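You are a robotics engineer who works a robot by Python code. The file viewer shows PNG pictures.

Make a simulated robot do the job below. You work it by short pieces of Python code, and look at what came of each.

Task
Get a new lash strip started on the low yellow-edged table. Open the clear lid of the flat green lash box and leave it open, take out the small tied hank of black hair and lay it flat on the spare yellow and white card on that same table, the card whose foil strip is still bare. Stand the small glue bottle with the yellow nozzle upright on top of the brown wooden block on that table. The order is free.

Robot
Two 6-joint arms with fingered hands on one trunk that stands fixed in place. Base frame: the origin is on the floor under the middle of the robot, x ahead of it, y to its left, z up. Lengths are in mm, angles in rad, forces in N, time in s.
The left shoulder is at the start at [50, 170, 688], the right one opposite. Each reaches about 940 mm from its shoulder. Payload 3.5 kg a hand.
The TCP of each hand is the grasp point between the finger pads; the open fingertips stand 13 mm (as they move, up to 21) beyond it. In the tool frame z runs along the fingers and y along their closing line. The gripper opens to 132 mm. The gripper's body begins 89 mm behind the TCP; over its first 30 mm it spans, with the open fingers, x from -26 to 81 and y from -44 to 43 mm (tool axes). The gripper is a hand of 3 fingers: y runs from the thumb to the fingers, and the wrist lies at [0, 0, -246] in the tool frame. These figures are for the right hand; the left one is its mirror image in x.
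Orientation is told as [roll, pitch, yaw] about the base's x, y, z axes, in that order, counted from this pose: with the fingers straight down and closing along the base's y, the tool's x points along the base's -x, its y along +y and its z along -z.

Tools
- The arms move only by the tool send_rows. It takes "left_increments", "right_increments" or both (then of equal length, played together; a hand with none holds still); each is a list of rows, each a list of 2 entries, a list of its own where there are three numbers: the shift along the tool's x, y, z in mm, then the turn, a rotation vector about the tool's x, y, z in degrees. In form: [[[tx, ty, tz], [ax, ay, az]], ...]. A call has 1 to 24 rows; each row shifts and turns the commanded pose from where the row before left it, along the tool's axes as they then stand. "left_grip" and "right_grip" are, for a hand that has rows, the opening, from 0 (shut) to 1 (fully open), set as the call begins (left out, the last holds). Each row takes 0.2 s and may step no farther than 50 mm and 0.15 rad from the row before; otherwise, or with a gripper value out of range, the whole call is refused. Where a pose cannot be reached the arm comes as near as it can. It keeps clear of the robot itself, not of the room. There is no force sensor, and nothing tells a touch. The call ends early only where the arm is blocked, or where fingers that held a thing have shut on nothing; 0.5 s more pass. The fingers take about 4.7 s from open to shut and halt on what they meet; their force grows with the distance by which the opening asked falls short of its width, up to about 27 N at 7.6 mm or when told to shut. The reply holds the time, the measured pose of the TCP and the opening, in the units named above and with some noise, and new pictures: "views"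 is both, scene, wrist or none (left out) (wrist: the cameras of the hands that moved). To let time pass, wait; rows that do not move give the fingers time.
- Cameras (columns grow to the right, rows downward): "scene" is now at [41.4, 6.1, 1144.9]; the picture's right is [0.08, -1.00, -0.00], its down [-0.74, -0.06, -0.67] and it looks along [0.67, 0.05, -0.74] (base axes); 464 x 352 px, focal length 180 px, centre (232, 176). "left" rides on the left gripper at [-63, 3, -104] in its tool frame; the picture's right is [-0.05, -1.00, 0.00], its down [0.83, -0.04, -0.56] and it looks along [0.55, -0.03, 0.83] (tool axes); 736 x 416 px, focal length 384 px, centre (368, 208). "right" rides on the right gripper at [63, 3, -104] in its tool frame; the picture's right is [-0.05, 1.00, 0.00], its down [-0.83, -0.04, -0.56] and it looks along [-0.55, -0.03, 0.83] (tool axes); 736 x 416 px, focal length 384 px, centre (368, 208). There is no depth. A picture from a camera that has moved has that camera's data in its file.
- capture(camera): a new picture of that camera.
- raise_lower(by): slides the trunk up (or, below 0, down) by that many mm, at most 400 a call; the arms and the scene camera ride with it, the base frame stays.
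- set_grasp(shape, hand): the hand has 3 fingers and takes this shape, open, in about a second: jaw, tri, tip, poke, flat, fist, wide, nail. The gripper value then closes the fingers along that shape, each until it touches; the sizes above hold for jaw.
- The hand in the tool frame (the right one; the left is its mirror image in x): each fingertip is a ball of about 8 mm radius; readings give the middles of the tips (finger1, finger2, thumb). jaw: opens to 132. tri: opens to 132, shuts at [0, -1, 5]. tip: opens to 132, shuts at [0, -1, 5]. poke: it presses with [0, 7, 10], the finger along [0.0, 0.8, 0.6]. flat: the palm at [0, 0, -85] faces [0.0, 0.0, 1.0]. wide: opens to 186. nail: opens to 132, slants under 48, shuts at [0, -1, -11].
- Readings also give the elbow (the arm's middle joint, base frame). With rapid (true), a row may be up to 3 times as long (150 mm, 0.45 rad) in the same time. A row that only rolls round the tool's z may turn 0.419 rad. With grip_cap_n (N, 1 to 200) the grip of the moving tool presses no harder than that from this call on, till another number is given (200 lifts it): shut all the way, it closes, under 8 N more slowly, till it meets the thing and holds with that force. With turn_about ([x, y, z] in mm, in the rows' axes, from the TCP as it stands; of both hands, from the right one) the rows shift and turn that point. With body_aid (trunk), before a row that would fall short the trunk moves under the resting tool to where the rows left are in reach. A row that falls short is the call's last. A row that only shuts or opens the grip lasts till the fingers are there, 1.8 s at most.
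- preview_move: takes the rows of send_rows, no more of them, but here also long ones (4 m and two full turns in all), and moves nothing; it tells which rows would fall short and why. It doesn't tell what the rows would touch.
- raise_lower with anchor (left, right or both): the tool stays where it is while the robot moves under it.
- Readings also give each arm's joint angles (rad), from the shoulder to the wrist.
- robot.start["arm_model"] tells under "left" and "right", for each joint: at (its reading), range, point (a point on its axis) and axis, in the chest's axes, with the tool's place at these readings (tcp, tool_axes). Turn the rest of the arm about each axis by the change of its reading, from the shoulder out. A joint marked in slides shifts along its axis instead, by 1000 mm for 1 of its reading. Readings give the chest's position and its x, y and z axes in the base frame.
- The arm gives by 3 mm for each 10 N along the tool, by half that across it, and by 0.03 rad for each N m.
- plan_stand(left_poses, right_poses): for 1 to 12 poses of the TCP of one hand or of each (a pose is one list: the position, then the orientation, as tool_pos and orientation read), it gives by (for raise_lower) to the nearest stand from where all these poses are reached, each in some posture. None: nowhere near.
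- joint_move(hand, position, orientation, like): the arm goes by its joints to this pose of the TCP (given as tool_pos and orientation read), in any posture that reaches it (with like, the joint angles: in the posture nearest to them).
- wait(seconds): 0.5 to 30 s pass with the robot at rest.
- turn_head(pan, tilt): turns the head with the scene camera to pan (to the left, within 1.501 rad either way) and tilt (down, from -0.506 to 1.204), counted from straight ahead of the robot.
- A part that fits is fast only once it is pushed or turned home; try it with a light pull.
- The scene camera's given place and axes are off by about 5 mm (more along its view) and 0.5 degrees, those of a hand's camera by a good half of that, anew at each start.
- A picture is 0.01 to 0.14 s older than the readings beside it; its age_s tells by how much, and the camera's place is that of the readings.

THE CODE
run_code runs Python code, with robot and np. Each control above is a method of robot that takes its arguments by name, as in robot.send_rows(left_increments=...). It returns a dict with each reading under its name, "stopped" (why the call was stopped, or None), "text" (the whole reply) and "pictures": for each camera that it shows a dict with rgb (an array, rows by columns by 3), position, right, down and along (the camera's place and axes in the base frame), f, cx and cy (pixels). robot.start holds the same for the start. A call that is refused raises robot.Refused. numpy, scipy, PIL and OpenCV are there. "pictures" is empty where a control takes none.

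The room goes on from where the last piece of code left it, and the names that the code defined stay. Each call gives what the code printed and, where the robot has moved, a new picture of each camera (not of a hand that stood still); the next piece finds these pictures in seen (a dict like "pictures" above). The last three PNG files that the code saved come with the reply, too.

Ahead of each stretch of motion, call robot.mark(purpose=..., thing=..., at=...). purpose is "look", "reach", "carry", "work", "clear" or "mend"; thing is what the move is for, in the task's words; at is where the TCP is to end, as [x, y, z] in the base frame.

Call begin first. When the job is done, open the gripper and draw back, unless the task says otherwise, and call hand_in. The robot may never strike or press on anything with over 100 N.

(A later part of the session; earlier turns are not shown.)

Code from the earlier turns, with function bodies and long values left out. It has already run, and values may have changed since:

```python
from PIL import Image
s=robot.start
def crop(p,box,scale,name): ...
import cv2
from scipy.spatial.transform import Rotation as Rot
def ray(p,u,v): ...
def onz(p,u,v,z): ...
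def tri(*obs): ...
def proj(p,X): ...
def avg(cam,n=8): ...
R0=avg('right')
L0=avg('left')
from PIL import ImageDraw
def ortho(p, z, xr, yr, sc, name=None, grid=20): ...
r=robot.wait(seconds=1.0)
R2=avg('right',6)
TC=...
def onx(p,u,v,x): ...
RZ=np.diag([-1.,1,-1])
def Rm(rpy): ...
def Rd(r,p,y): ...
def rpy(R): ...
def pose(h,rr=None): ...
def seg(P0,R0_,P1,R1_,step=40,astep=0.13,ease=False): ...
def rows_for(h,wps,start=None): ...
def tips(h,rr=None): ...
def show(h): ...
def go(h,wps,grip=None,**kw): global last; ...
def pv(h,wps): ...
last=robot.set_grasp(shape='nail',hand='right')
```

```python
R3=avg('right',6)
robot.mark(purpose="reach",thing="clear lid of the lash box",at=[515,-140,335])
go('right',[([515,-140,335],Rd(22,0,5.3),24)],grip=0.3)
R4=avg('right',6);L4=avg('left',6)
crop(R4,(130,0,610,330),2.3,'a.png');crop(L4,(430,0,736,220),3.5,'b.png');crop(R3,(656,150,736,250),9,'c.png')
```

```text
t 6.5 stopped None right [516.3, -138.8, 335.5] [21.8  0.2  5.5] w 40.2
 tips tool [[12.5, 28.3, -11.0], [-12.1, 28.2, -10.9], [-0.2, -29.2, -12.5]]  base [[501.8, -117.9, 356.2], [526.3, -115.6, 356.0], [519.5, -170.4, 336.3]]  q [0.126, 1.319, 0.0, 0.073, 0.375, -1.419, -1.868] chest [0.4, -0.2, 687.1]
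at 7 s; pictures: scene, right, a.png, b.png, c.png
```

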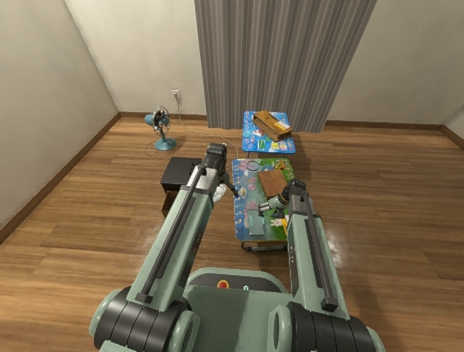

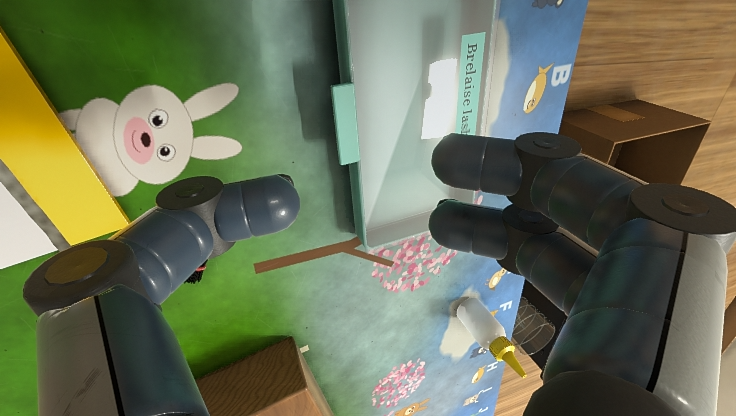

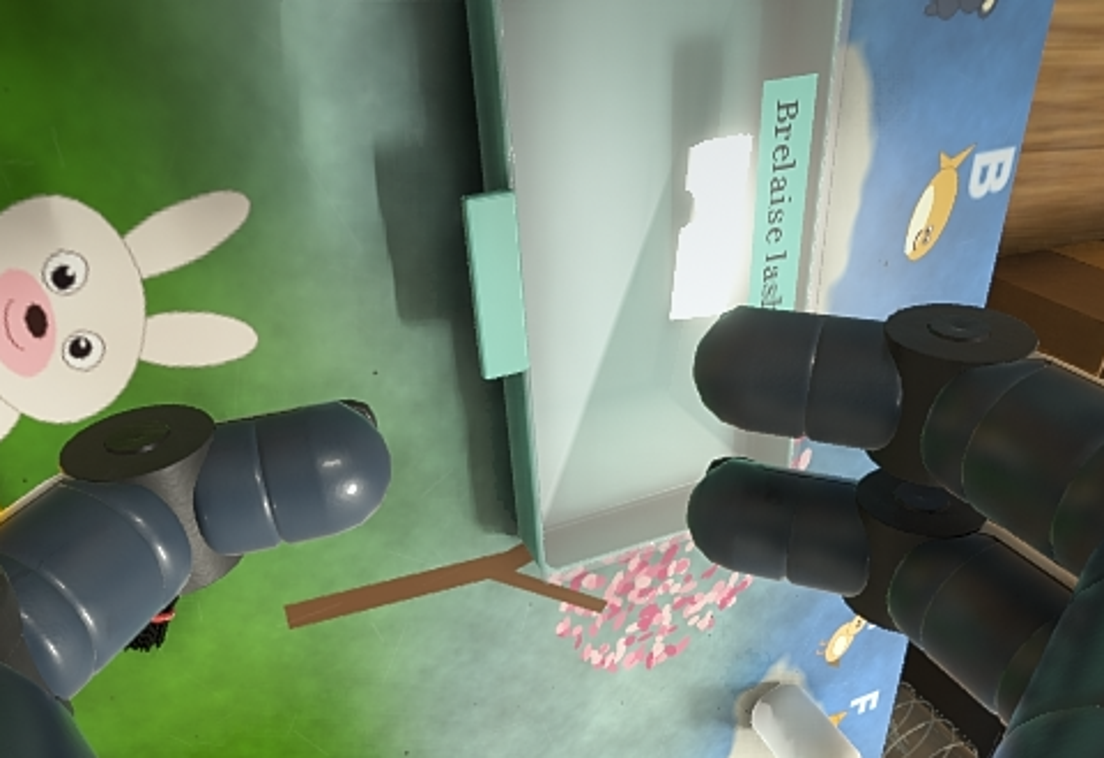

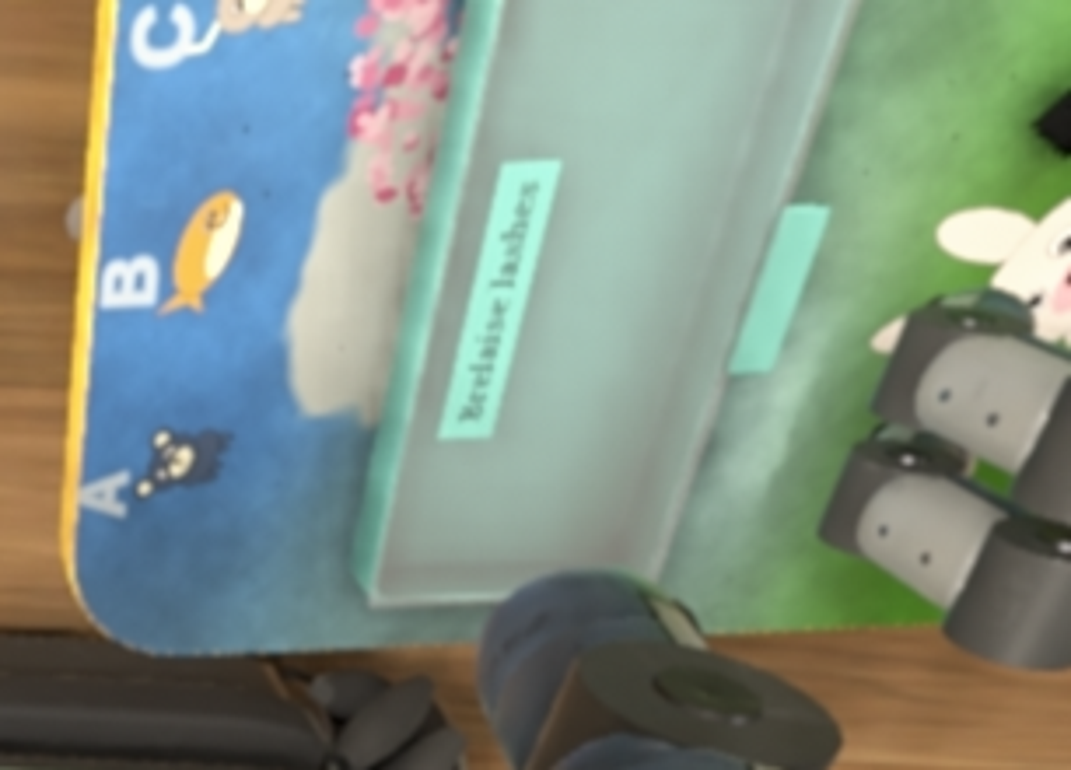

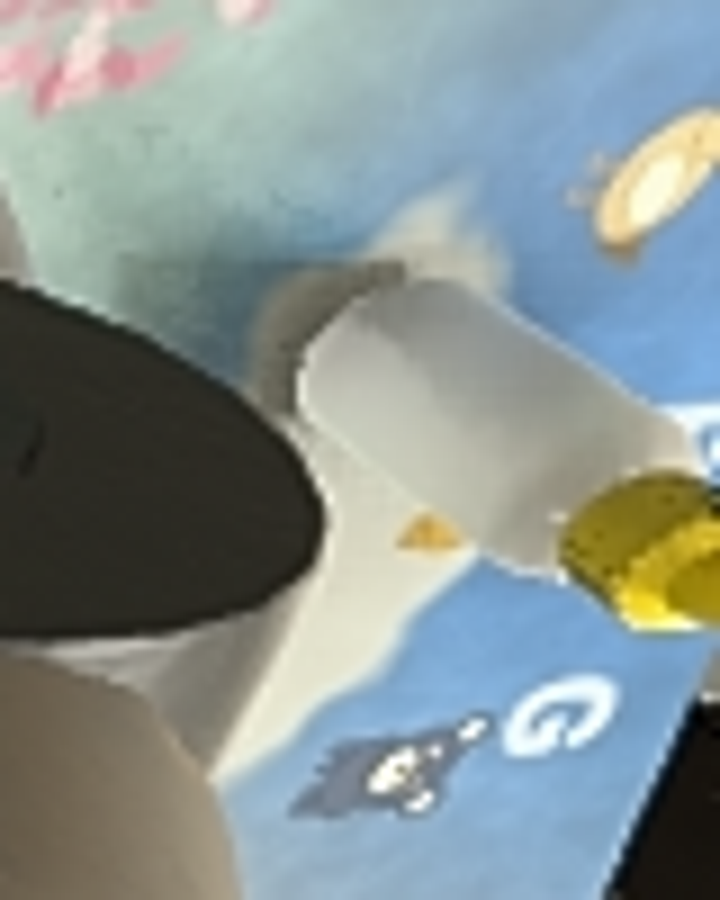

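```python
for x in (9.5,10,10.5,11):
    print(x,'thumb joints',onx(TC,190,192,x),onx(TC,78,265,x+1),'f1',onx(TC,547,144,x+12),onx(TC,684,207,x+13))
def c4(a,b): return (R4,130+a/2.3,b/2.3)
def cR(a,b): return (R0,500+a/4.5,b/4.5)
def cL(a,b): return (L0,430+a/3.5,b/3.5)
print('nose',tri(c4(36,319),cR(237,158)))
print('eye',tri(c4(63,276),cR(281,111)),tri(c4(63,276),cR(281,111),cL(1037,302)))
print('eye2',tri(c4(82,349),cR(260,191)))
print('ear',tri(c4(249,203),cR(474,35),cL(874,346)))
print('tab1',tri(c4(487,376),cR(694,234)),tri(c4(487,376),cR(694,234),cL(831,206)))
print('tab2',tri(c4(466,196),cR(741,17)),tri(c4(466,196),cR(741,17),cL(778,371)))
print('tab3',tri(c4(527,370),cR(745,227),cL(787,206)))
print('tab4',tri(c4(514,191),cR(796,13),cL(732,373)))
print('label',tri(c4(764,81),cL(493,437)),tri(c4(818,73),cL(440,437)))
print('trunk',tri(c4(285,606),(R2,200+742/2,60+116/2)),tri(c4(288,629),(R2,200+742/2,60+130/2)))
ortho(R4,286,(420,620),(-220,0),5,'a.png')
crop(R4,(430,270,550,400),7,'b.png')
crop(R4,(150,60,390,260),4.5,'c.png')
```

```text
9.5 thumb joints [  9.5 -49.8 -11.7] [ 10.5 -61.9 -42.4] f1 [ 21.5  44.9 -16.7] [ 22.5  57.1 -47.2]
10 thumb joints [ 10.  -49.4 -12.6] [ 11.  -61.3 -43. ] f1 [ 22.   44.4 -17.8] [ 23.   56.4 -47.9]
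10.5 thumb joints [ 10.5 -48.9 -13.4] [ 11.5 -60.6 -43.5] f1 [ 22.5  43.9 -18.8] [ 23.5  55.7 -48.6]
11 thumb joints [ 11.  -48.4 -14.3] [ 12.  -60.  -44.1] f1 [ 23.   43.4 -19.9] [ 24.   55.1 -49.3]
nose (array([ 520.6, -207.8,  260.5]), array([0.3, 0.3]))
eye (array([ 512.8, -201.7,  261.4]), array([0.5, 0.5])) (array([ 511.2, -203.3,  268.6]), array([2.7, 1.6, 1.6]))
eye2 (array([ 527. , -201.8,  260.2]), array([0.5, 0.5]))
ear (array([ 500.1, -171.4,  268.9]), array([2.2, 2. , 1.2]))
tab1 (array([ 534.3, -129.4,  279.6]), array([0.2, 0.2])) (array([ 532.3, -132.8,  285.9]), array([1.7, 1. , 1. ]))
tab2 (array([ 499. , -132.7,  277.8]), array([0.4, 0.4])) (array([ 497.3, -137.4,  287. ]), array([2. , 1.6, 0.7]))
tab3 (array([ 531.8, -124.1,  285.6]), array([1.1, 0.7, 0.6]))
tab4 (array([ 496.8, -128.1,  286.5]), array([1.4, 1.5, 0.6]))
label (array([479.3, -79.2, 287.2]), array([0.7, 0.7])) (array([478.3, -67.2, 286.5]), array([0.6, 0.6]))
trunk (array([ 596.7, -173.4,  259.6]), array([0.6, 0.6])) (array([ 602.5, -173.4,  261.9]), array([0.1, 0.1]))
at 7 s; pictures: a.png, b.png, c.png
```

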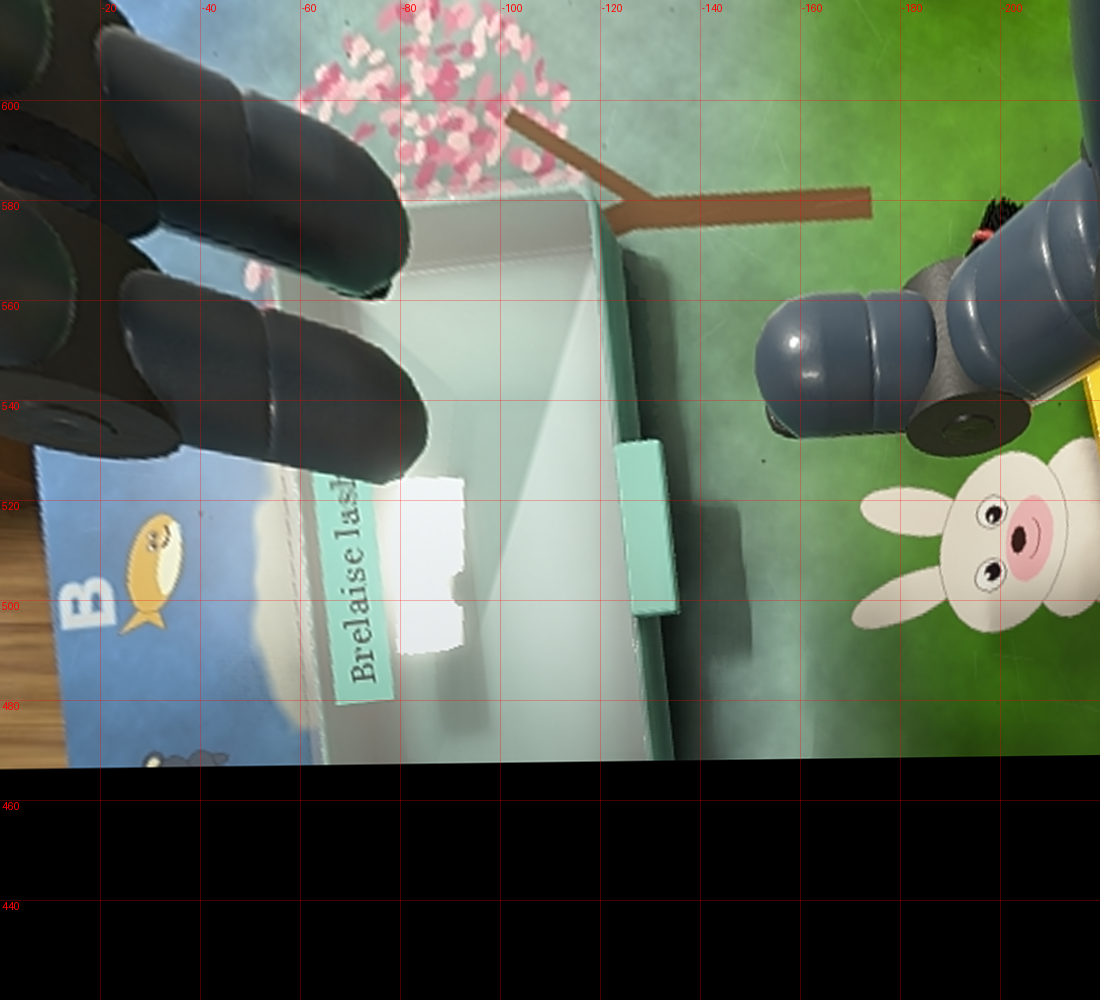

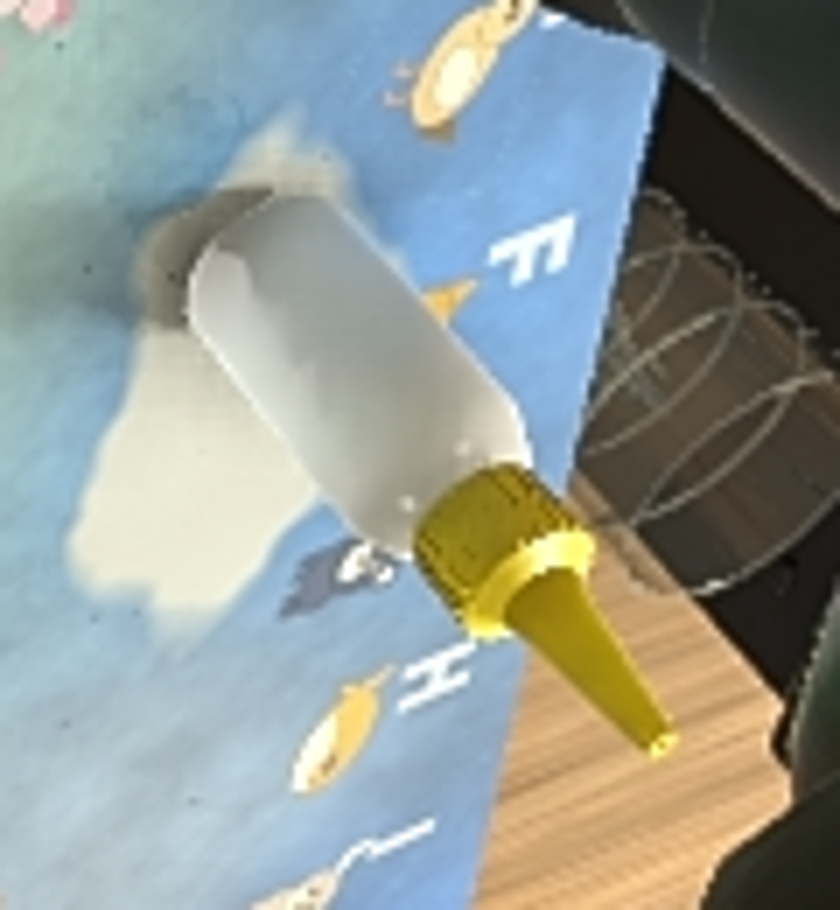

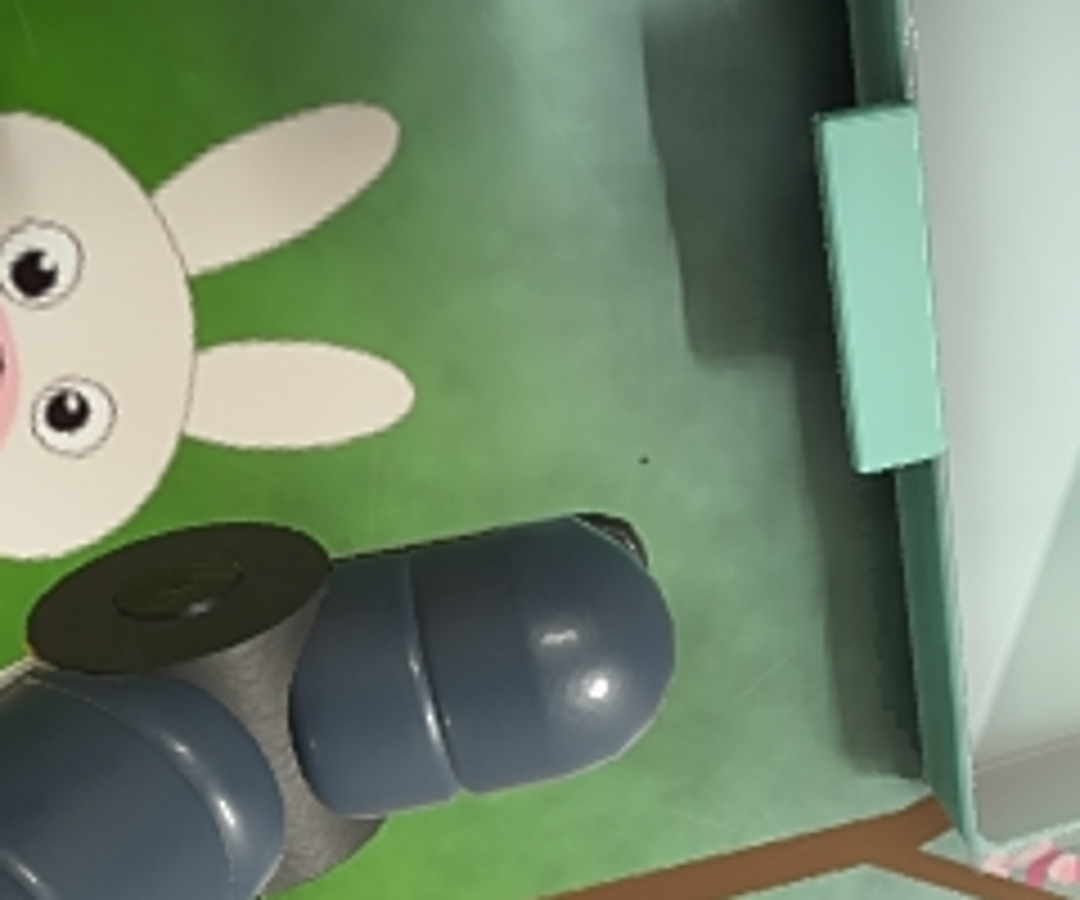

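```python
def ball_outline(p,C,rad):
    d=np.array(C,float)-p['position'];D=np.linalg.norm(d);d/=D
    a=np.cross(d,[0.3,0.2,1]);a/=np.linalg.norm(a);b=np.cross(d,a);s_=rad/D
    return np.array([proj(p,p['position']+d*np.sqrt(1-s_*s_)+s_*(a*np.cos(t)+b*np.sin(t))) for t in np.linspace(0,2*np.pi,60)])
def overlay(p,box,sc,lines,name,pts=()):
    im=Image.fromarray(np.asarray(p['rgb']).astype(np.uint8)).crop(box)
    im=im.resize((int(im.width*sc),int(im.height*sc)),Image.BICUBIC);d=ImageDraw.Draw(im)
    for l in lines: d.line([tuple((np.array(q)-box[:2])*sc) for q in l],fill=(255,0,0))
    for q in pts:
        x,y=(np.array(q)-box[:2])*sc; d.ellipse([x-3,y-3,x+3,y+3],outline=(255,0,255))
    im.save(name)
ft=last['right_fingertips']
overlay(R4,(220,110,520,270),4,[ball_outline(TC,c,r_) for c,r_ in zip(ft,(8,8,8.8))],'a.png')
# matches on the table plane through rectified views
def match(pa,pb,z,xr,yr,sc=2.5,win=14,srch=7,thr=0.85):
    A=np.array(ortho(pa,z,xr,yr,sc,grid=0)).astype(np.float32);B=np.array(ortho(pb,z,xr,yr,sc,grid=0)).astype(np.float32)
    A=cv2.GaussianBlur(A,(0,0),1.5);B=cv2.GaussianBlur(B,(0,0),1.5)
    g=A.mean(2);c=cv2.goodFeaturesToTrack(g,400,0.02,int(6*sc),blockSize=9)
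    w=int(win*sc/2*1.3);s_=int(srch*sc);out=[]
    for x,y in c[:,0].astype(int):
        if min(x,y)<w+s_ or x+w+s_>=A.shape[1] or y+w+s_>=A.shape[0]: continue
        T=A[y-w:y+w+1,x-w:x+w+1];Q=B[y-w-s_:y+w+s_+1,x-w-s_:x+w+s_+1]
        if (T.sum(2)<3).any() or (Q.sum(2)<3).any(): continue
        m=cv2.matchTemplate(Q,T,cv2.TM_CCOEFF_NORMED);j,i=np.unravel_index(m.argmax(),m.shape)
        if m.max()<thr or i in(0,2*s_) or j in (0,2*s_): continue
        dx=i-s_+0.5*(m[j,i-1]-m[j,i+1])/(m[j,i-1]-2*m[j,i]+m[j,i+1]);dy=j-s_+0.5*(m[j-1,i]-m[j+1,i])/(m[j-1,i]-2*m[j,i]+m[j+1,i])
        Xa=np.array([xr[1]-y/sc,yr[1]-x/sc,z]);Xb=Xa-np.array([dy/sc,dx/sc,0])
        out.append((Xa,Xb,proj(pa,Xa),proj(pb,Xb),m.max()))
    return out
M={}
for n,(a,b) in dict(R4R3=(R4,R3),R4R2=(R4,R2),R4L0=(R4,L0),R0L0=(R0,L0)).items():
    M[n]=match(a,b,267,(420,860),(-330,60))
    print(n,len(M[n]))
    for m in M[n]: print('  ',m[0][:2].round(0),(m[1]-m[0])[:2].round(1),round(float(m[4]),2))
```

```text
R4R3 31
   [ 525. -201.] [ 0.3 -3.7] 0.99
   [ 512. -201.] [ 0.1 -3.8] 0.94
   [ 521. -207.] [ 0.2 -3.8] 0.97
   [ 540. -124.] [-4.1  3.9] 0.95
   [ 519. -188.] [ 0.2 -3.6] 0.99
   [ 537. -213.] [ 0.5 -3.8] 0.98
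   [ 529. -192.] [ 0.3 -3.6] 0.99
   [ 543. -223.] [-0.3 -2.5] 0.96
   [ 542. -117.] [-4.1  3.9] 0.97
   [ 555. -221.] [-0.6 -2.4] 0.88
   [809.  32.] [5.6 0.7] 0.99
   [768.  19.] [4.9 0.4] 0.91
   [775.  20.] [5.  0.4] 0.99
   [673. -30.] [ 2.8 -0.5] 0.9
   [628. -62.] [ 2.2 -1.3] 0.96
   [621. -63.] [ 2.  -1.3] 0.96
   [610. -72.] [ 1.8 -1.4] 0.9
   [ 562. -230.] [-0.6 -2.5] 0.92
   [619. -70.] [ 2.  -1.4] 0.95
   [ 514. -230.] [-0.6 -2.8] 0.87
   [744.  -5.] [4.2 0. ] 0.95
   [666. -25.] [ 3.  -0.8] 0.97
   [625. -55.] [ 2.2 -1.2] 0.97
   [772.   8.] [4.5 0.3] 0.94
   [735.  -4.] [ 4.3 -0.1] 0.91
   [631. -72.] [ 2.2 -1.5] 0.95
   [662. -31.] [ 3.1 -1.1] 0.96
   [ 540. -206.] [ 0.3 -3.7] 0.94
   [638. -71.] [ 2.3 -1.4] 0.94
   [ 537. -196.] [ 0.4 -3.9] 0.95
   [625. -74.] [ 2.2 -1.5] 0.94
R4R2 29
   [ 525. -201.] [ 0.3 -3.7] 0.99
   [ 512. -201.] [ 0.1 -3.8] 0.94
   [ 521. -207.] [ 0.2 -3.8] 0.97
   [ 540. -124.] [-4.1  3.9] 0.95
   [ 519. -188.] [ 0.2 -3.6] 0.99
   [ 537. -213.] [ 0.5 -3.8] 0.98
   [ 529. -192.] [ 0.3 -3.6] 0.99
   [ 543. -223.] [-0.2 -2.5] 0.96
   [ 542. -117.] [-4.1  3.9] 0.97
   [ 555. -221.] [-0.6 -2.4] 0.88
   [625. -81.] [ 2.2 -1.6] 0.93
   [628. -62.] [ 2.2 -1.3] 0.96
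   [621. -63.] [ 2.  -1.3] 0.96
   [610. -72.] [ 1.8 -1.5] 0.9
   [614. -81.] [ 2.  -1.6] 0.88
   [634. -92.] [ 2.1 -1.8] 0.93
   [ 562. -230.] [-0.6 -2.5] 0.92
   [619. -70.] [ 2.  -1.4] 0.94
   [ 514. -230.] [-0.6 -2.8] 0.87
   [666. -25.] [ 2.6 -0.6] 0.95
   [625. -55.] [ 2.2 -1.1] 0.97
   [636. -86.] [ 2.2 -1.7] 0.95
   [631. -72.] [ 2.2 -1.5] 0.96
   [662. -31.] [ 3.  -1.1] 0.97
   [ 540. -206.] [ 0.3 -3.7] 0.94
   [638. -71.] [ 2.3 -1.5] 0.96
   [ 537. -196.] [ 0.4 -3.9] 0.95
   [ 545. -252.] [-5.4 -2.8] 0.85
   [625. -74.] [ 2.2 -1.5] 0.94
R4L0 10
   [ 504. -190.] [-1.7 -5. ] 0.99
   [501.  -1.] [-0.7  2.8] 0.98
   [508.   2.] [-0.4  2.9] 0.96
   [ 501. -170.] [-2.  -3.7] 0.96
   [508. -14.] [-0.9  2.4] 0.96
   [ 527. -172.] [-0.5 -3.9] 0.99
   [522. -15.] [0.6 2.1] 0.95
   [517. -12.] [0.1 2.3] 0.96
   [ 499. -199.] [-2.4 -6. ] 0.98
   [503.  -8.] [-0.7  2.6] 0.98
R0L0 1
   [ 504. -194.] [-1.7 -1.4] 0.99
at 7 s; pictures: a.png
```

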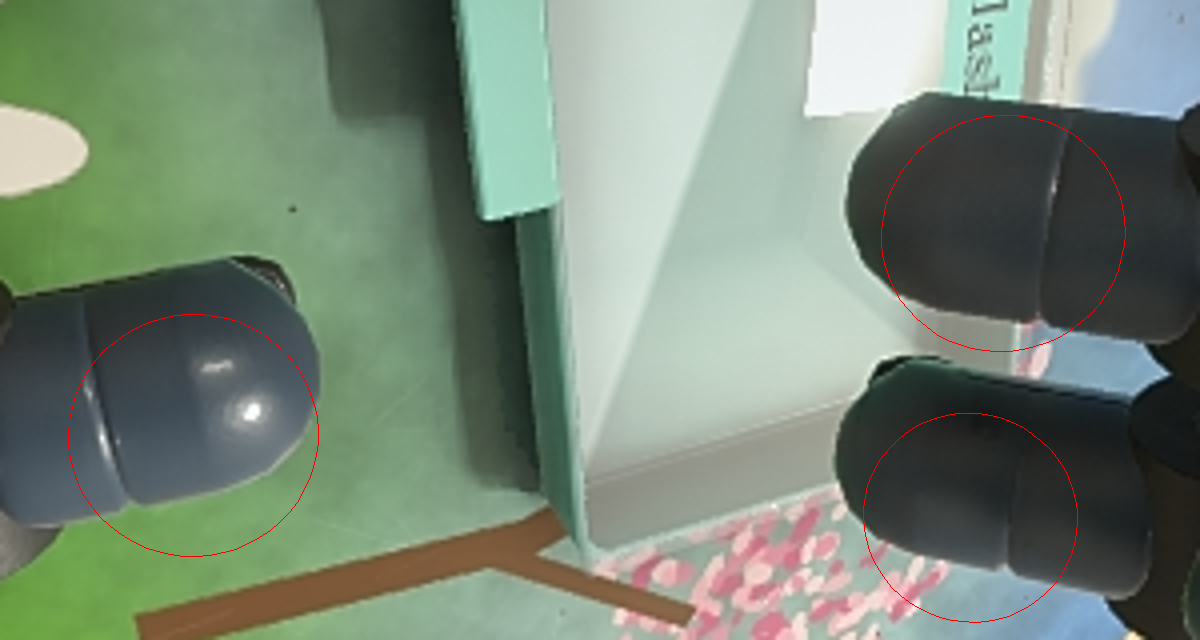

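```python
from scipy.optimize import least_squares
def intool(p,h,rr):
    P,R=pose(h,rr);return (R.T@(p['position']-P)).round(2),(R.T@np.array([p['right'],p['down'],p['along']]).T).T.round(4)
print(intool(R0,'right',s));print(intool(R4,'right',last));print(intool(L0,'left',s));print(intool(L4,'left',last))
r4=last
overlay(R4,(220,110,520,270),4,[ball_outline(R4,c,r_) for c,r_ in zip(tips('right'),(8,8,8.8))],'a.png')
overlay(R0,(90,80,650,260),2.5,[ball_outline(R0,c,r_) for c,r_ in zip(tips('right',s),(8,8,8.8))],'b.png')
overlay(L0,(70,80,650,260),2.5,[ball_outline(L0,c,r_) for c,r_ in zip(tips('left',s),(8,8,8.8))],'c.png')
```

```text
(array([  61.3 ,    3.99, -104.07]), array([[-0.0515,  0.9986, -0.0033],
       [-0.8315, -0.0447, -0.5539],
       [-0.5533, -0.0257,  0.8326]]))
(array([  61.29,    2.71, -103.07]), array([[-5.170e-02,  9.987e-01, -4.000e-04],
       [-8.294e-01, -4.320e-02, -5.569e-01],
       [-5.562e-01, -2.840e-02,  8.306e-01]]))
(array([ -61.8 ,    2.64, -103.7 ]), array([[-0.051 , -0.9988, -0.0013],
       [ 0.8305, -0.0417, -0.5553],
       [ 0.5546, -0.0294,  0.8316]]))
(array([ -61.8 ,    2.64, -103.7 ]), array([[-0.051 , -0.9988, -0.0011],
       [ 0.8305, -0.0418, -0.5553],
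       [ 0.5546, -0.0292,  0.8316]]))
at 7 s; pictures: a.png, b.png, c.png
```

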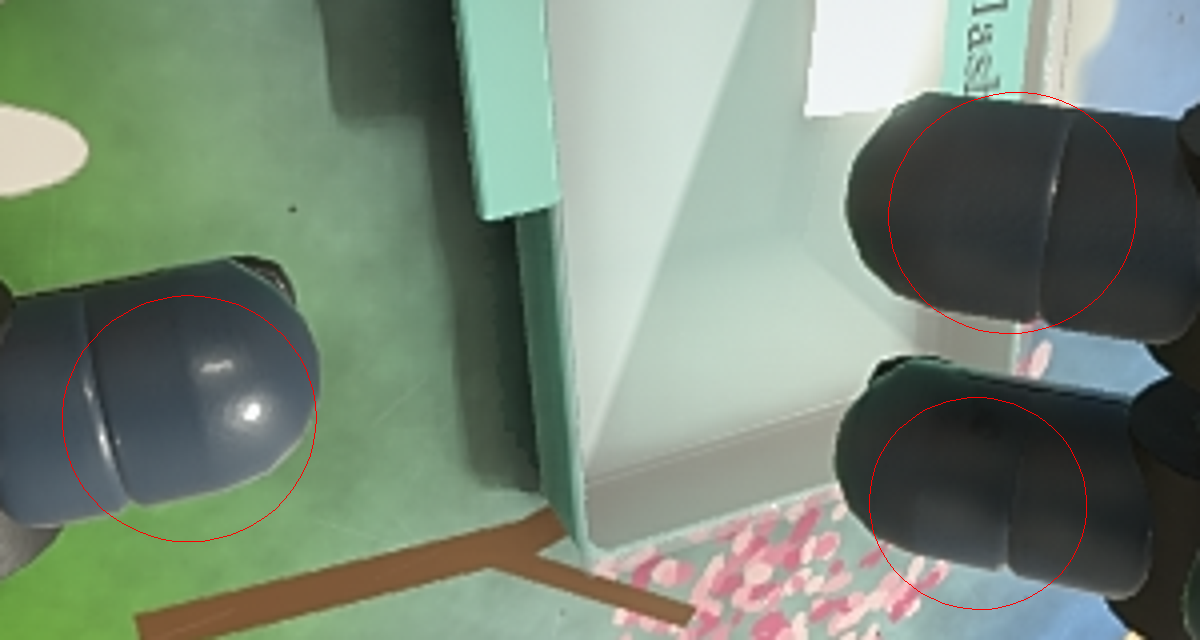

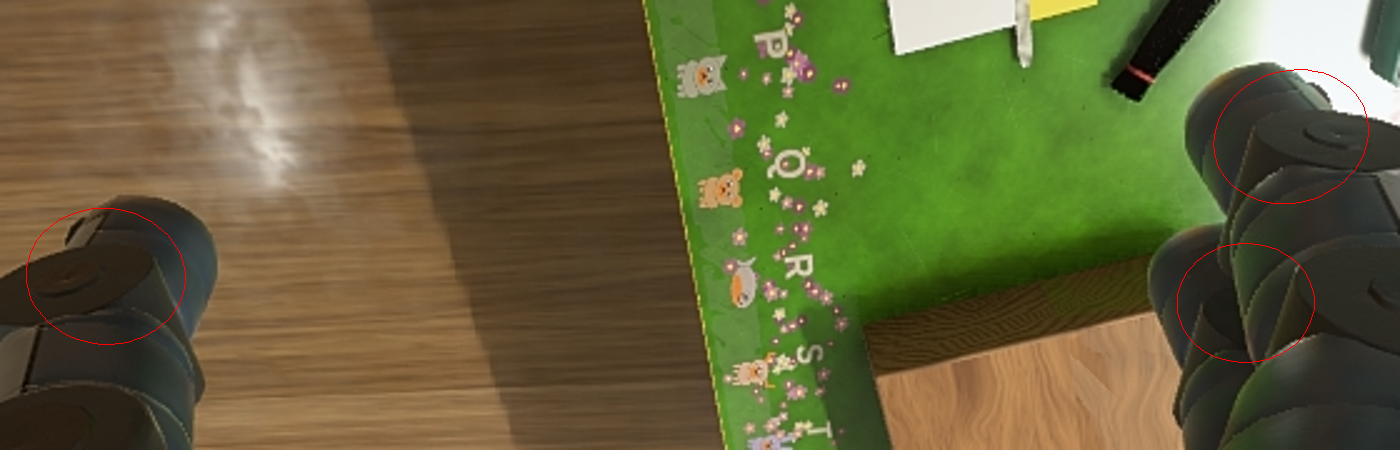

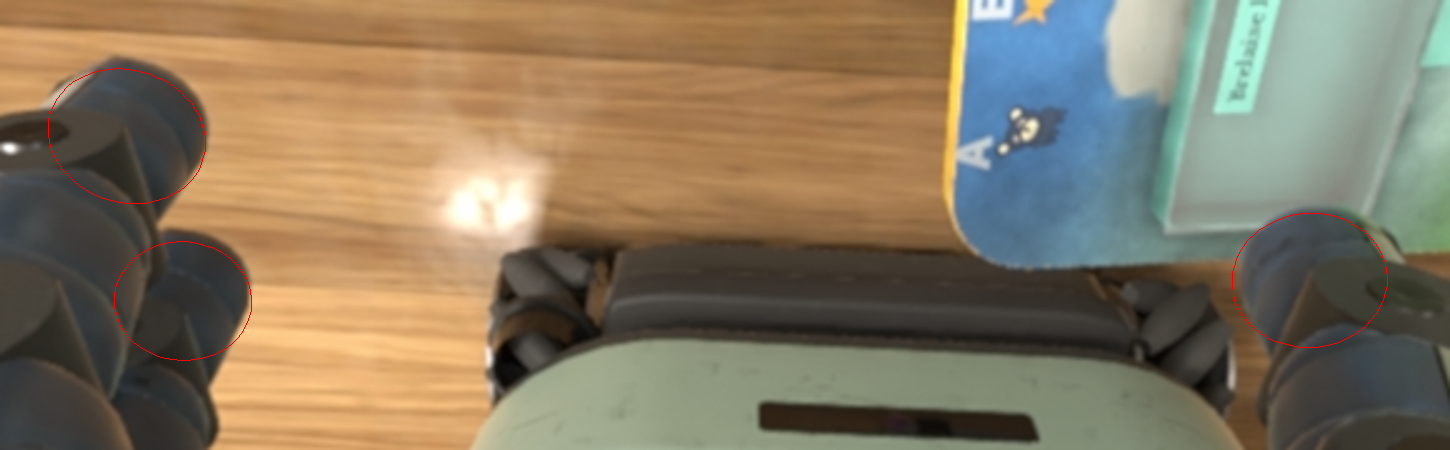

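```python
def corr(p,c):
    B=np.array([p['right'],p['down'],p['along']]).T
    q=dict(p);q['position']=p['position']+B@c[:3];B2=B@Rot.from_rotvec(np.radians(c[3:6])).as_matrix()
    q['right'],q['down'],q['along']=B2.T;return q
def keep(m): 
    x,y=m[0][:2]
    return not(y<-218 and x<580) and not(-130<y<-50 and 430<x<590)
pairs=[('r',R4,'r',R3,[m for m in M['R4R3'] if keep(m)]),('r',R4,'l',L0,M['R4L0']),('r',R0,'l',L0,M['R0L0'])]
# silhouette points on fingertip balls
sil=[('r',R0,tips('right',s)[0],8,[(90+1186/2.5,80+135/2.5),(90+1268/2.5,80+62/2.5),(90+1208/2.5,80+85/2.5)]),
('r',R0,tips('right',s)[1],8,[(90+1147/2.5,80+280/2.5),(90+1205/2.5,80+226/2.5)]),
('r',R0,tips('right',s)[2],8.7,[(90+218/2.5,80+262/2.5),(90+140/2.5,80+196/2.5),(90+197/2.5,80+217/2.5)]),
('r',R4,tips('right',r4)[0],8,[(220+847/4,110+195/4),(220+920/4,110+303/4)]),
('r',R4,tips('right',r4)[1],8,[(220+835/4,110+457/4),(220+905/4,110+551/4)]),
('r',R4,tips('right',r4)[2],8.7,[(220+320/4,110+372/4),(220+265/4,110+473/4)]),
('l',L0,tips('left',s)[0],8,[(70+208/2.5,80+125/2.5),(70+125/2.5,80+57/2.5)]),
('l',L0,tips('left',s)[1],8,[(70+249/2.5,80+285/2.5),(70+190/2.5,80+230/2.5)]),
('l',L0,tips('left',s)[2],8.7,[(70+1242/2.5,80+272/2.5),(70+1320/2.5,80+208/2.5)])]
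def resid(x):
    C={'r':x[:6],'l':x[6:12]};z=x[12];out=[]
    for ha,a,hb,b,ms in pairs:
        A=corr(a,C[ha]);B=corr(b,C[hb])
        for m in ms: out+=list((onz(A,*m[2],z)-onz(B,*m[3],z))[:2]/1.0)
    for h,p,c,rad,pts in sil:
        A=corr(p,C[h])
        for q in pts:
            o,d=ray(A,*q);out.append((np.linalg.norm(np.cross(c-o,d))-rad)/0.7)
    sg=np.array([2.5,2.5,5,.3,.3,.3]*2)
    return np.r_[out,x[:12]/sg]
f=least_squares(resid,np.r_[np.zeros(12),267]);X=f.x
print(X.round(2),np.sqrt(np.diag(np.linalg.inv(f.jac.T@f.jac))).round(2));print(f.fun.round(1))
CR,CL,ZT=X[:6],X[6:12],X[12]
R0c,R2c,R3c,R4c,L0c=corr(R0,CR),corr(R2,CR),corr(R3,CR),corr(R4,CR),corr(L0,CL)
def c4(a,b): return (R4c,130+a/2.3,b/2.3)
def cR(a,b): return (R0c,500+a/4.5,b/4.5)
def cL(a,b): return (L0c,430+a/3.5,b/3.5)
print('tab1',tri(c4(487,376),cR(694,234),cL(831,206)))
print('tab2',tri(c4(466,196),cR(741,17),cL(778,371)))
print('tab3',tri(c4(527,370),cR(745,227),cL(787,206)))
print('tab4',tri(c4(514,191),cR(796,13),cL(732,373)))
print('label',tri(c4(764,81),cL(493,437)),tri(c4(818,73),cL(440,437)))
print('corners',onz(*cL(370,606),286),onz(*cL(503,0),286),onz(*cR(668,516),286),onz(*cR(1015,468),286))
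P,R=pose('right',r4);TCc=dict(R4c);TCc['position']=R.T@(R4c['position']-P)
for k in('right','down','along'):TCc[k]=R.T@R4c[k]
for x in (8.5,9,9.5,10): print(x,'thumb joints',onx(TCc,190,192,x+.7),onx(TCc,78,265,x+2),'f1',onx(TCc,547,144,x+12),onx(TCc,684,207,x+13),'open',onx(TCc,624,136,x+12),onx(TCc,118,191,x+.7))
```

```text
[ 2.0000e+00  2.2500e+00 -7.1000e+00 -1.7000e-01 -4.8000e-01 -4.0000e-02
 -3.9000e-01  1.5400e+00  9.5000e-01  3.2000e-01  1.4000e-01 -2.4000e-01
  2.6857e+02] [0.28 0.32 0.61 0.08 0.08 0.04 0.72 0.65 0.81 0.19 0.16 0.13 0.64]
[-0.1 -0.7 -0.2 -0.7 -0.1 -0.8 -0.1 -0.5  0.  -1.  -0.  -0.6 -0.1 -0.1
 -0.2 -0.1 -0.1 -0.   0.3  0.   0.1  0.2  0.1  0.2  0.1  0.1  0.1  0.1
  0.2 -0.1 -0.   0.4 -0.1  0.2  0.4 -0.2 -0.   0.1  0.1  0.1 -0.2  0.6
  0.3 -0.9  0.2  0.1  0.1 -0.5  0.   0.1 -0.1  0.3  0.2 -0.8  0.2 -0.9
  0.2 -0.1  0.6 -0.8 -0.2 -0.  -0.4 -0.6 -0.1 -0.7  0.2  0.9  0.3 -0.7
  0.1  0.8 -0.9  0.2 -0.7  0.4  0.6  2.   0.1  1.4  0.9  1.1  0.8 -0.6
  0.2 -0.5  0.9 -0.   0.2  0.7 -0.9  0.3  0.8  0.9 -1.4 -0.6 -1.6 -0.1
 -0.2  0.6  0.2  1.1  0.5 -0.8]
tab1 (array([ 533.4, -131.9,  287.4]), array([0.6, 0.1, 0.6]))
tab2 (array([ 498. , -136.4,  288.1]), array([1. , 0.3, 1. ]))
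tab3 (array([ 533. , -123. ,  287.1]), array([0.2, 0.3, 0.4]))
tab4 (array([ 497.5, -127. ,  287.6]), array([0.6, 0.4, 0.2]))
label (array([479.8, -77.9, 288.5]), array([0.2, 0.2])) (array([478.8, -65.9, 288. ]), array([0.3, 0.3]))
corners [433.45759491 -63.9707943  286.        ] [567.69065582 -50.08065535 286.        ] [ 588.14559231 -116.84003743  286.        ] [581.78003687 -52.22268484 286.        ]
8.5 thumb joints [  9.2 -49.3 -18. ] [ 10.5 -61.  -49.1] f1 [ 20.5  46.6 -21.5] [ 21.5  59.3 -52.2] open [ 20.5  66.7 -19. ] [  9.2 -71.5 -15.6]
9 thumb joints [  9.7 -48.8 -18.9] [ 11.  -60.4 -49.6] f1 [ 21.   46.1 -22.6] [ 22.   58.6 -52.9] open [ 21.   66.  -20.1] [  9.7 -70.8 -16.5]
9.5 thumb joints [ 10.2 -48.3 -19.7] [ 11.5 -59.8 -50.2] f1 [ 21.5  45.6 -23.6] [ 22.5  58.  -53.6] open [ 21.5  65.2 -21.2] [ 10.2 -70.1 -17.4]
10 thumb joints [ 10.7 -47.8 -20.6] [ 12.  -59.2 -50.8] f1 [ 22.   45.1 -24.6] [ 23.   57.3 -54.3] open [ 22.   64.5 -22.2] [ 10.7 -69.4 -18.2]
at 7 s; pictures: none, as the robot has not moved
```

```python
YB=6.0
W=np.array([np.sin(np.radians(YB)),-np.cos(np.radians(YB)),0]);U=np.array([np.cos(np.radians(YB)),np.sin(np.radians(YB)),0])
H=np.array([507.5,-55.6,286.])
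TH=np.array([0,-29.2,-12.5])
def thumb_at(w,z,tilt=21,st=40):
    R=Rd(tilt,0,YB);T=H+W*w;T[2]=z
    return (T-R@TH,R,st)
wp=thumb_at(91,280.3,21,6)
robot.mark(purpose="reach",thing="clear lid of the lash box",at=wp[0].round(0).tolist())
go('right',[thumb_at(95,290,21,17),wp])
R5=corr(avg('right',6),CR);L5=corr(avg('left',6),CL)
crop(R5,(130,60,610,330),2.5,'a.png');crop(L5,(430,0,736,220),3.5,'b.png')
```

```text
t 8.0 stopped None right [512.0, -116.3, 280.8] [21.1  0.   6. ] w 40.0
 tips tool [[12.5, 28.3, -11.0], [-12.1, 28.2, -10.9], [-0.2, -29.2, -12.5]]  base [[497.2, -95.3, 301.3], [521.7, -92.8, 301.1], [515.5, -147.9, 281.9]]  q [0.072, 1.213, 0.0, 0.086, 0.375, -1.3, -1.864] chest [0.2, -0.1, 687.3]
at 8 s; pictures: scene, right, a.png, b.png
```

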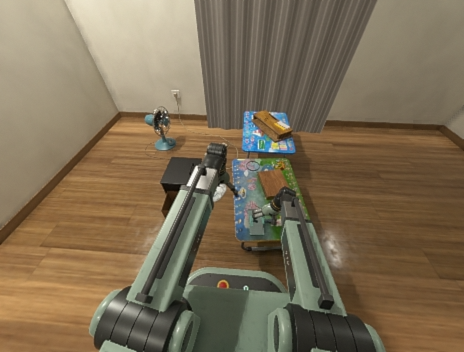

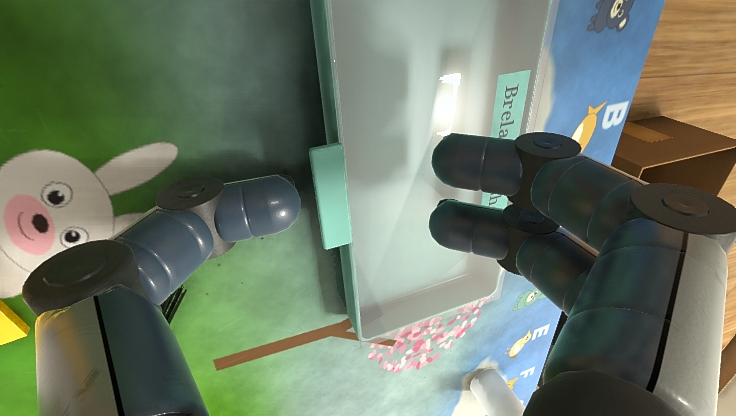

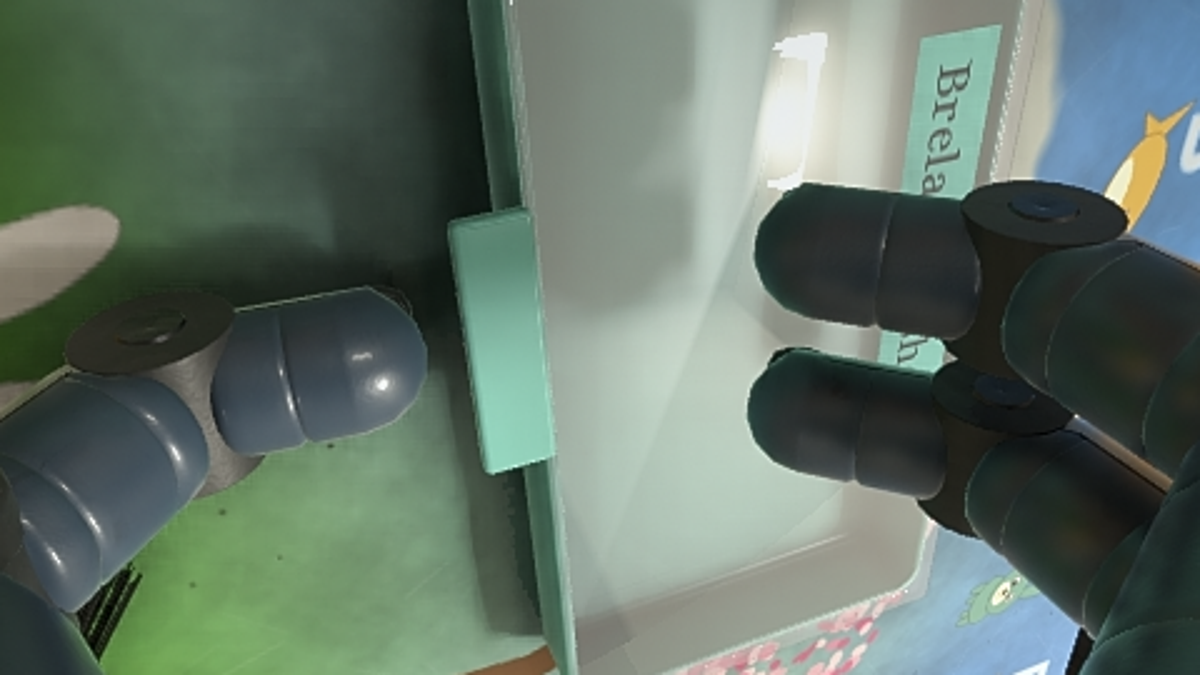

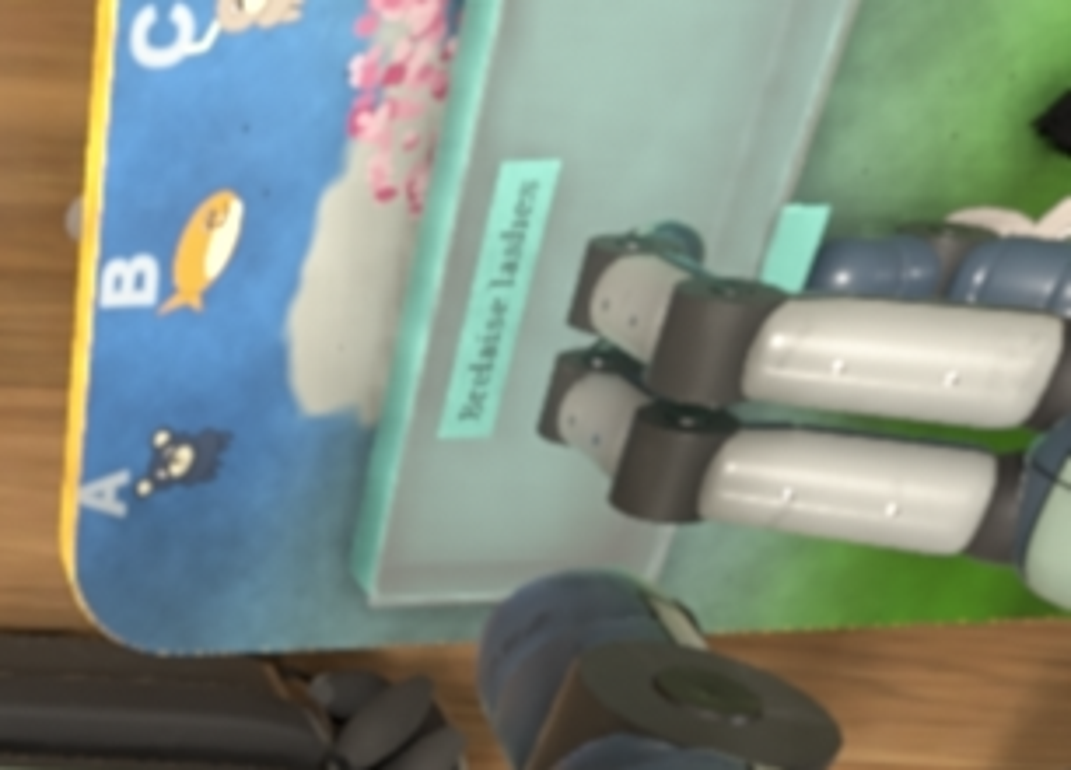

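```python
MOUNT={'right':intool(R0,'right',s),'left':intool(L0,'left',s)}
def pose_cam(h,p=None):
    p=p or robot.capture(camera=h)['pictures'][h]
    B=np.array([p['right'],p['down'],p['along']]).T
    R=Rot.from_matrix(B@MOUNT[h][1]).as_matrix()
    return p['position']-R@MOUNT[h][0],R
P,R=pose_cam('right');print('settled',P.round(1),np.degrees(rpy(R)).round(2),(P+R@TH).round(1))
def c5(a,b): return (R5,130+a/2.5,60+b/2.5)
print('tab1',tri(c5(491,472),c4(487,376),cR(694,234),cL(831,206)),'tab4',tri(c5(530,211),c4(514,191),cR(796,13),cL(732,373)))
def go(h,wps,grip=None,**kw):
    global last
    a={h+'_increments':rows_for(h,wps,pose_cam(h))}
    if grip is not None: a[h+'_grip']=grip
    last=robot.send_rows(**a,**kw); show(h); return last
def arc(a,r,tilt=21,st=8): return thumb_at(r*np.cos(np.radians(a)),H[2]+r*np.sin(np.radians(a)),tilt,st)
wps=[thumb_at(88,280,21,3),thumb_at(82.5,280,21,2.5),thumb_at(80.5,284,21,3),thumb_at(79.5,290,21,4),arc(10,78,21,5),arc(18,76.5,21,6)]
robot.mark(purpose="work",thing="clear lid of the lash box",at=wps[-1][0].round(0).tolist())
go('right',wps)
R6=corr(avg('right',6),CR);L6=corr(avg('left',6),CL)
crop(R6,(130,60,610,330),2.5,'a.png');crop(L6,(430,0,736,220),3.5,'b.png')
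```

```text
settled [ 513.  -117.1  280.2] [ 2.09e+01 -1.00e-02  5.93e+00] [ 516.3 -148.7  281.4]
tab1 (array([ 533.4, -131.8,  287.2]), array([0.4, 0.5, 0.1, 0.8])) tab4 (array([ 497.2, -126.8,  287.3]), array([1. , 0.3, 0.7, 0.6]))
t 11.3 stopped None right [510.9, -94.4, 307.4] [21.4  0.1  5.9] w 40.3
 tips tool [[12.5, 28.3, -11.0], [-12.1, 28.2, -10.9], [0.7, -28.9, -10.4]]  base [[496.2, -73.5, 328.0], [520.7, -71.0, 327.8], [513.4, -125.0, 306.5]]  q [0.028, 1.262, 0.0, 0.075, 0.38, -1.333, -1.808] chest [0.3, -0.2, 687.1]
at 11 s; pictures: scene, right, a.png, b.png
```

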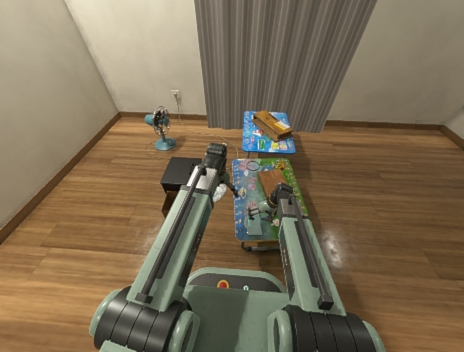

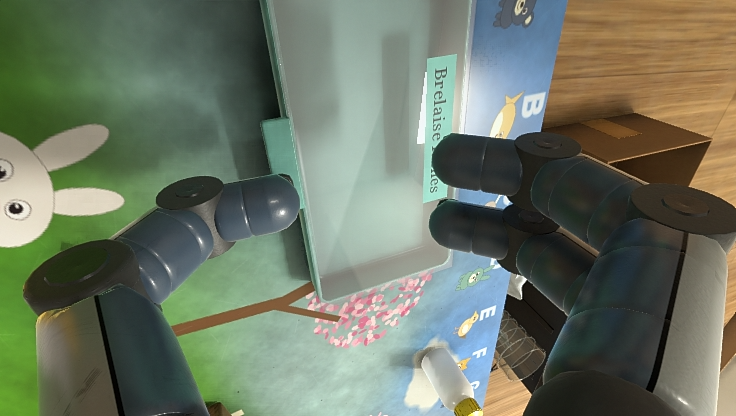

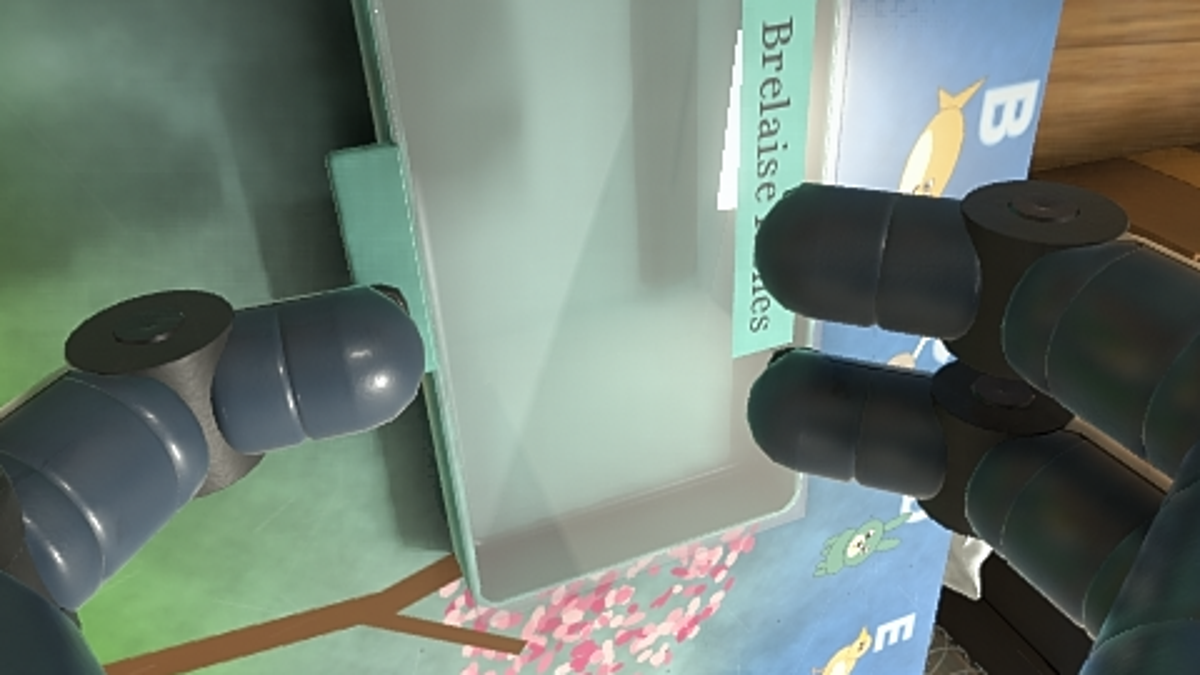

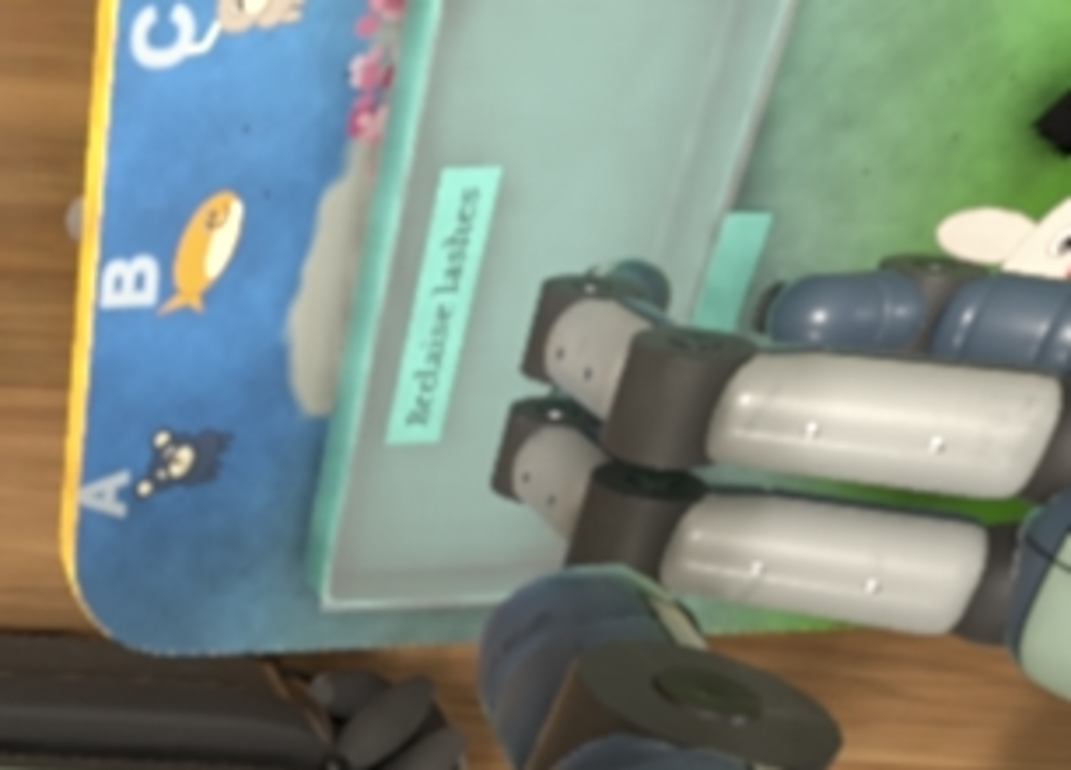

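```python
P,R=pose_cam('right');print('settled',P.round(1),np.degrees(rpy(R)).round(2),(P+R@TH).round(1),wps[-1][0])
def c6(a,b): return (R6,130+a/2.5,60+b/2.5)
def l6(a,b): return (L6,430+a/3.5,b/3.5)
print('tab',onz(*c6(331,153),287.3),onz(*c6(397,144),287.3),onz(*l6(771,213),287.3),onz(*l6(724,213),287.3))
print('old',onz(*c5(454,224),287.3),onz(*c5(530,211),287.3),onz(*cL(831,206),287.3),onz(*cL(787,206),287.3))
print('back edge',onz(*l6(323,610),287.3),onz(*l6(443,0),287.3),'far corners',onz(*c6(806,515),287.3),onz(*c6(476,612),287.3))
crop(R5,(280,120,380,270),7,'a.png');crop(R0,(630,0,700,120),9,'b.png');crop(L6,(500,60,600,190),8,'c.png')
```

```text
settled [510.5 -95.4 307.1] [21.31 -0.03  5.89] [ 513.8 -126.9  308.2] [511.78730555 -96.39098751 308.43438887]
tab [ 494.39507703 -123.28733021  287.3       ] [ 493.8971701  -114.60204953  287.3       ] [ 531.85157587 -120.44643786  287.3       ] [ 531.28349392 -110.47474543  287.3       ]
old [ 497.00126156 -135.24679347  287.3       ] [ 496.38923172 -126.3199302   287.3       ] [ 533.92205326 -132.32577825  287.3       ] [ 533.39325579 -123.02376116  287.3       ]
back edge [432.25929435 -51.93007238 287.3       ] [567.15645867 -37.80002543 287.3       ] far corners [579.34832832 -35.58567167 287.3       ] [ 583.92757747 -106.00878007  287.3       ]
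at 11 s; pictures: a.png, b.png, c.png
```

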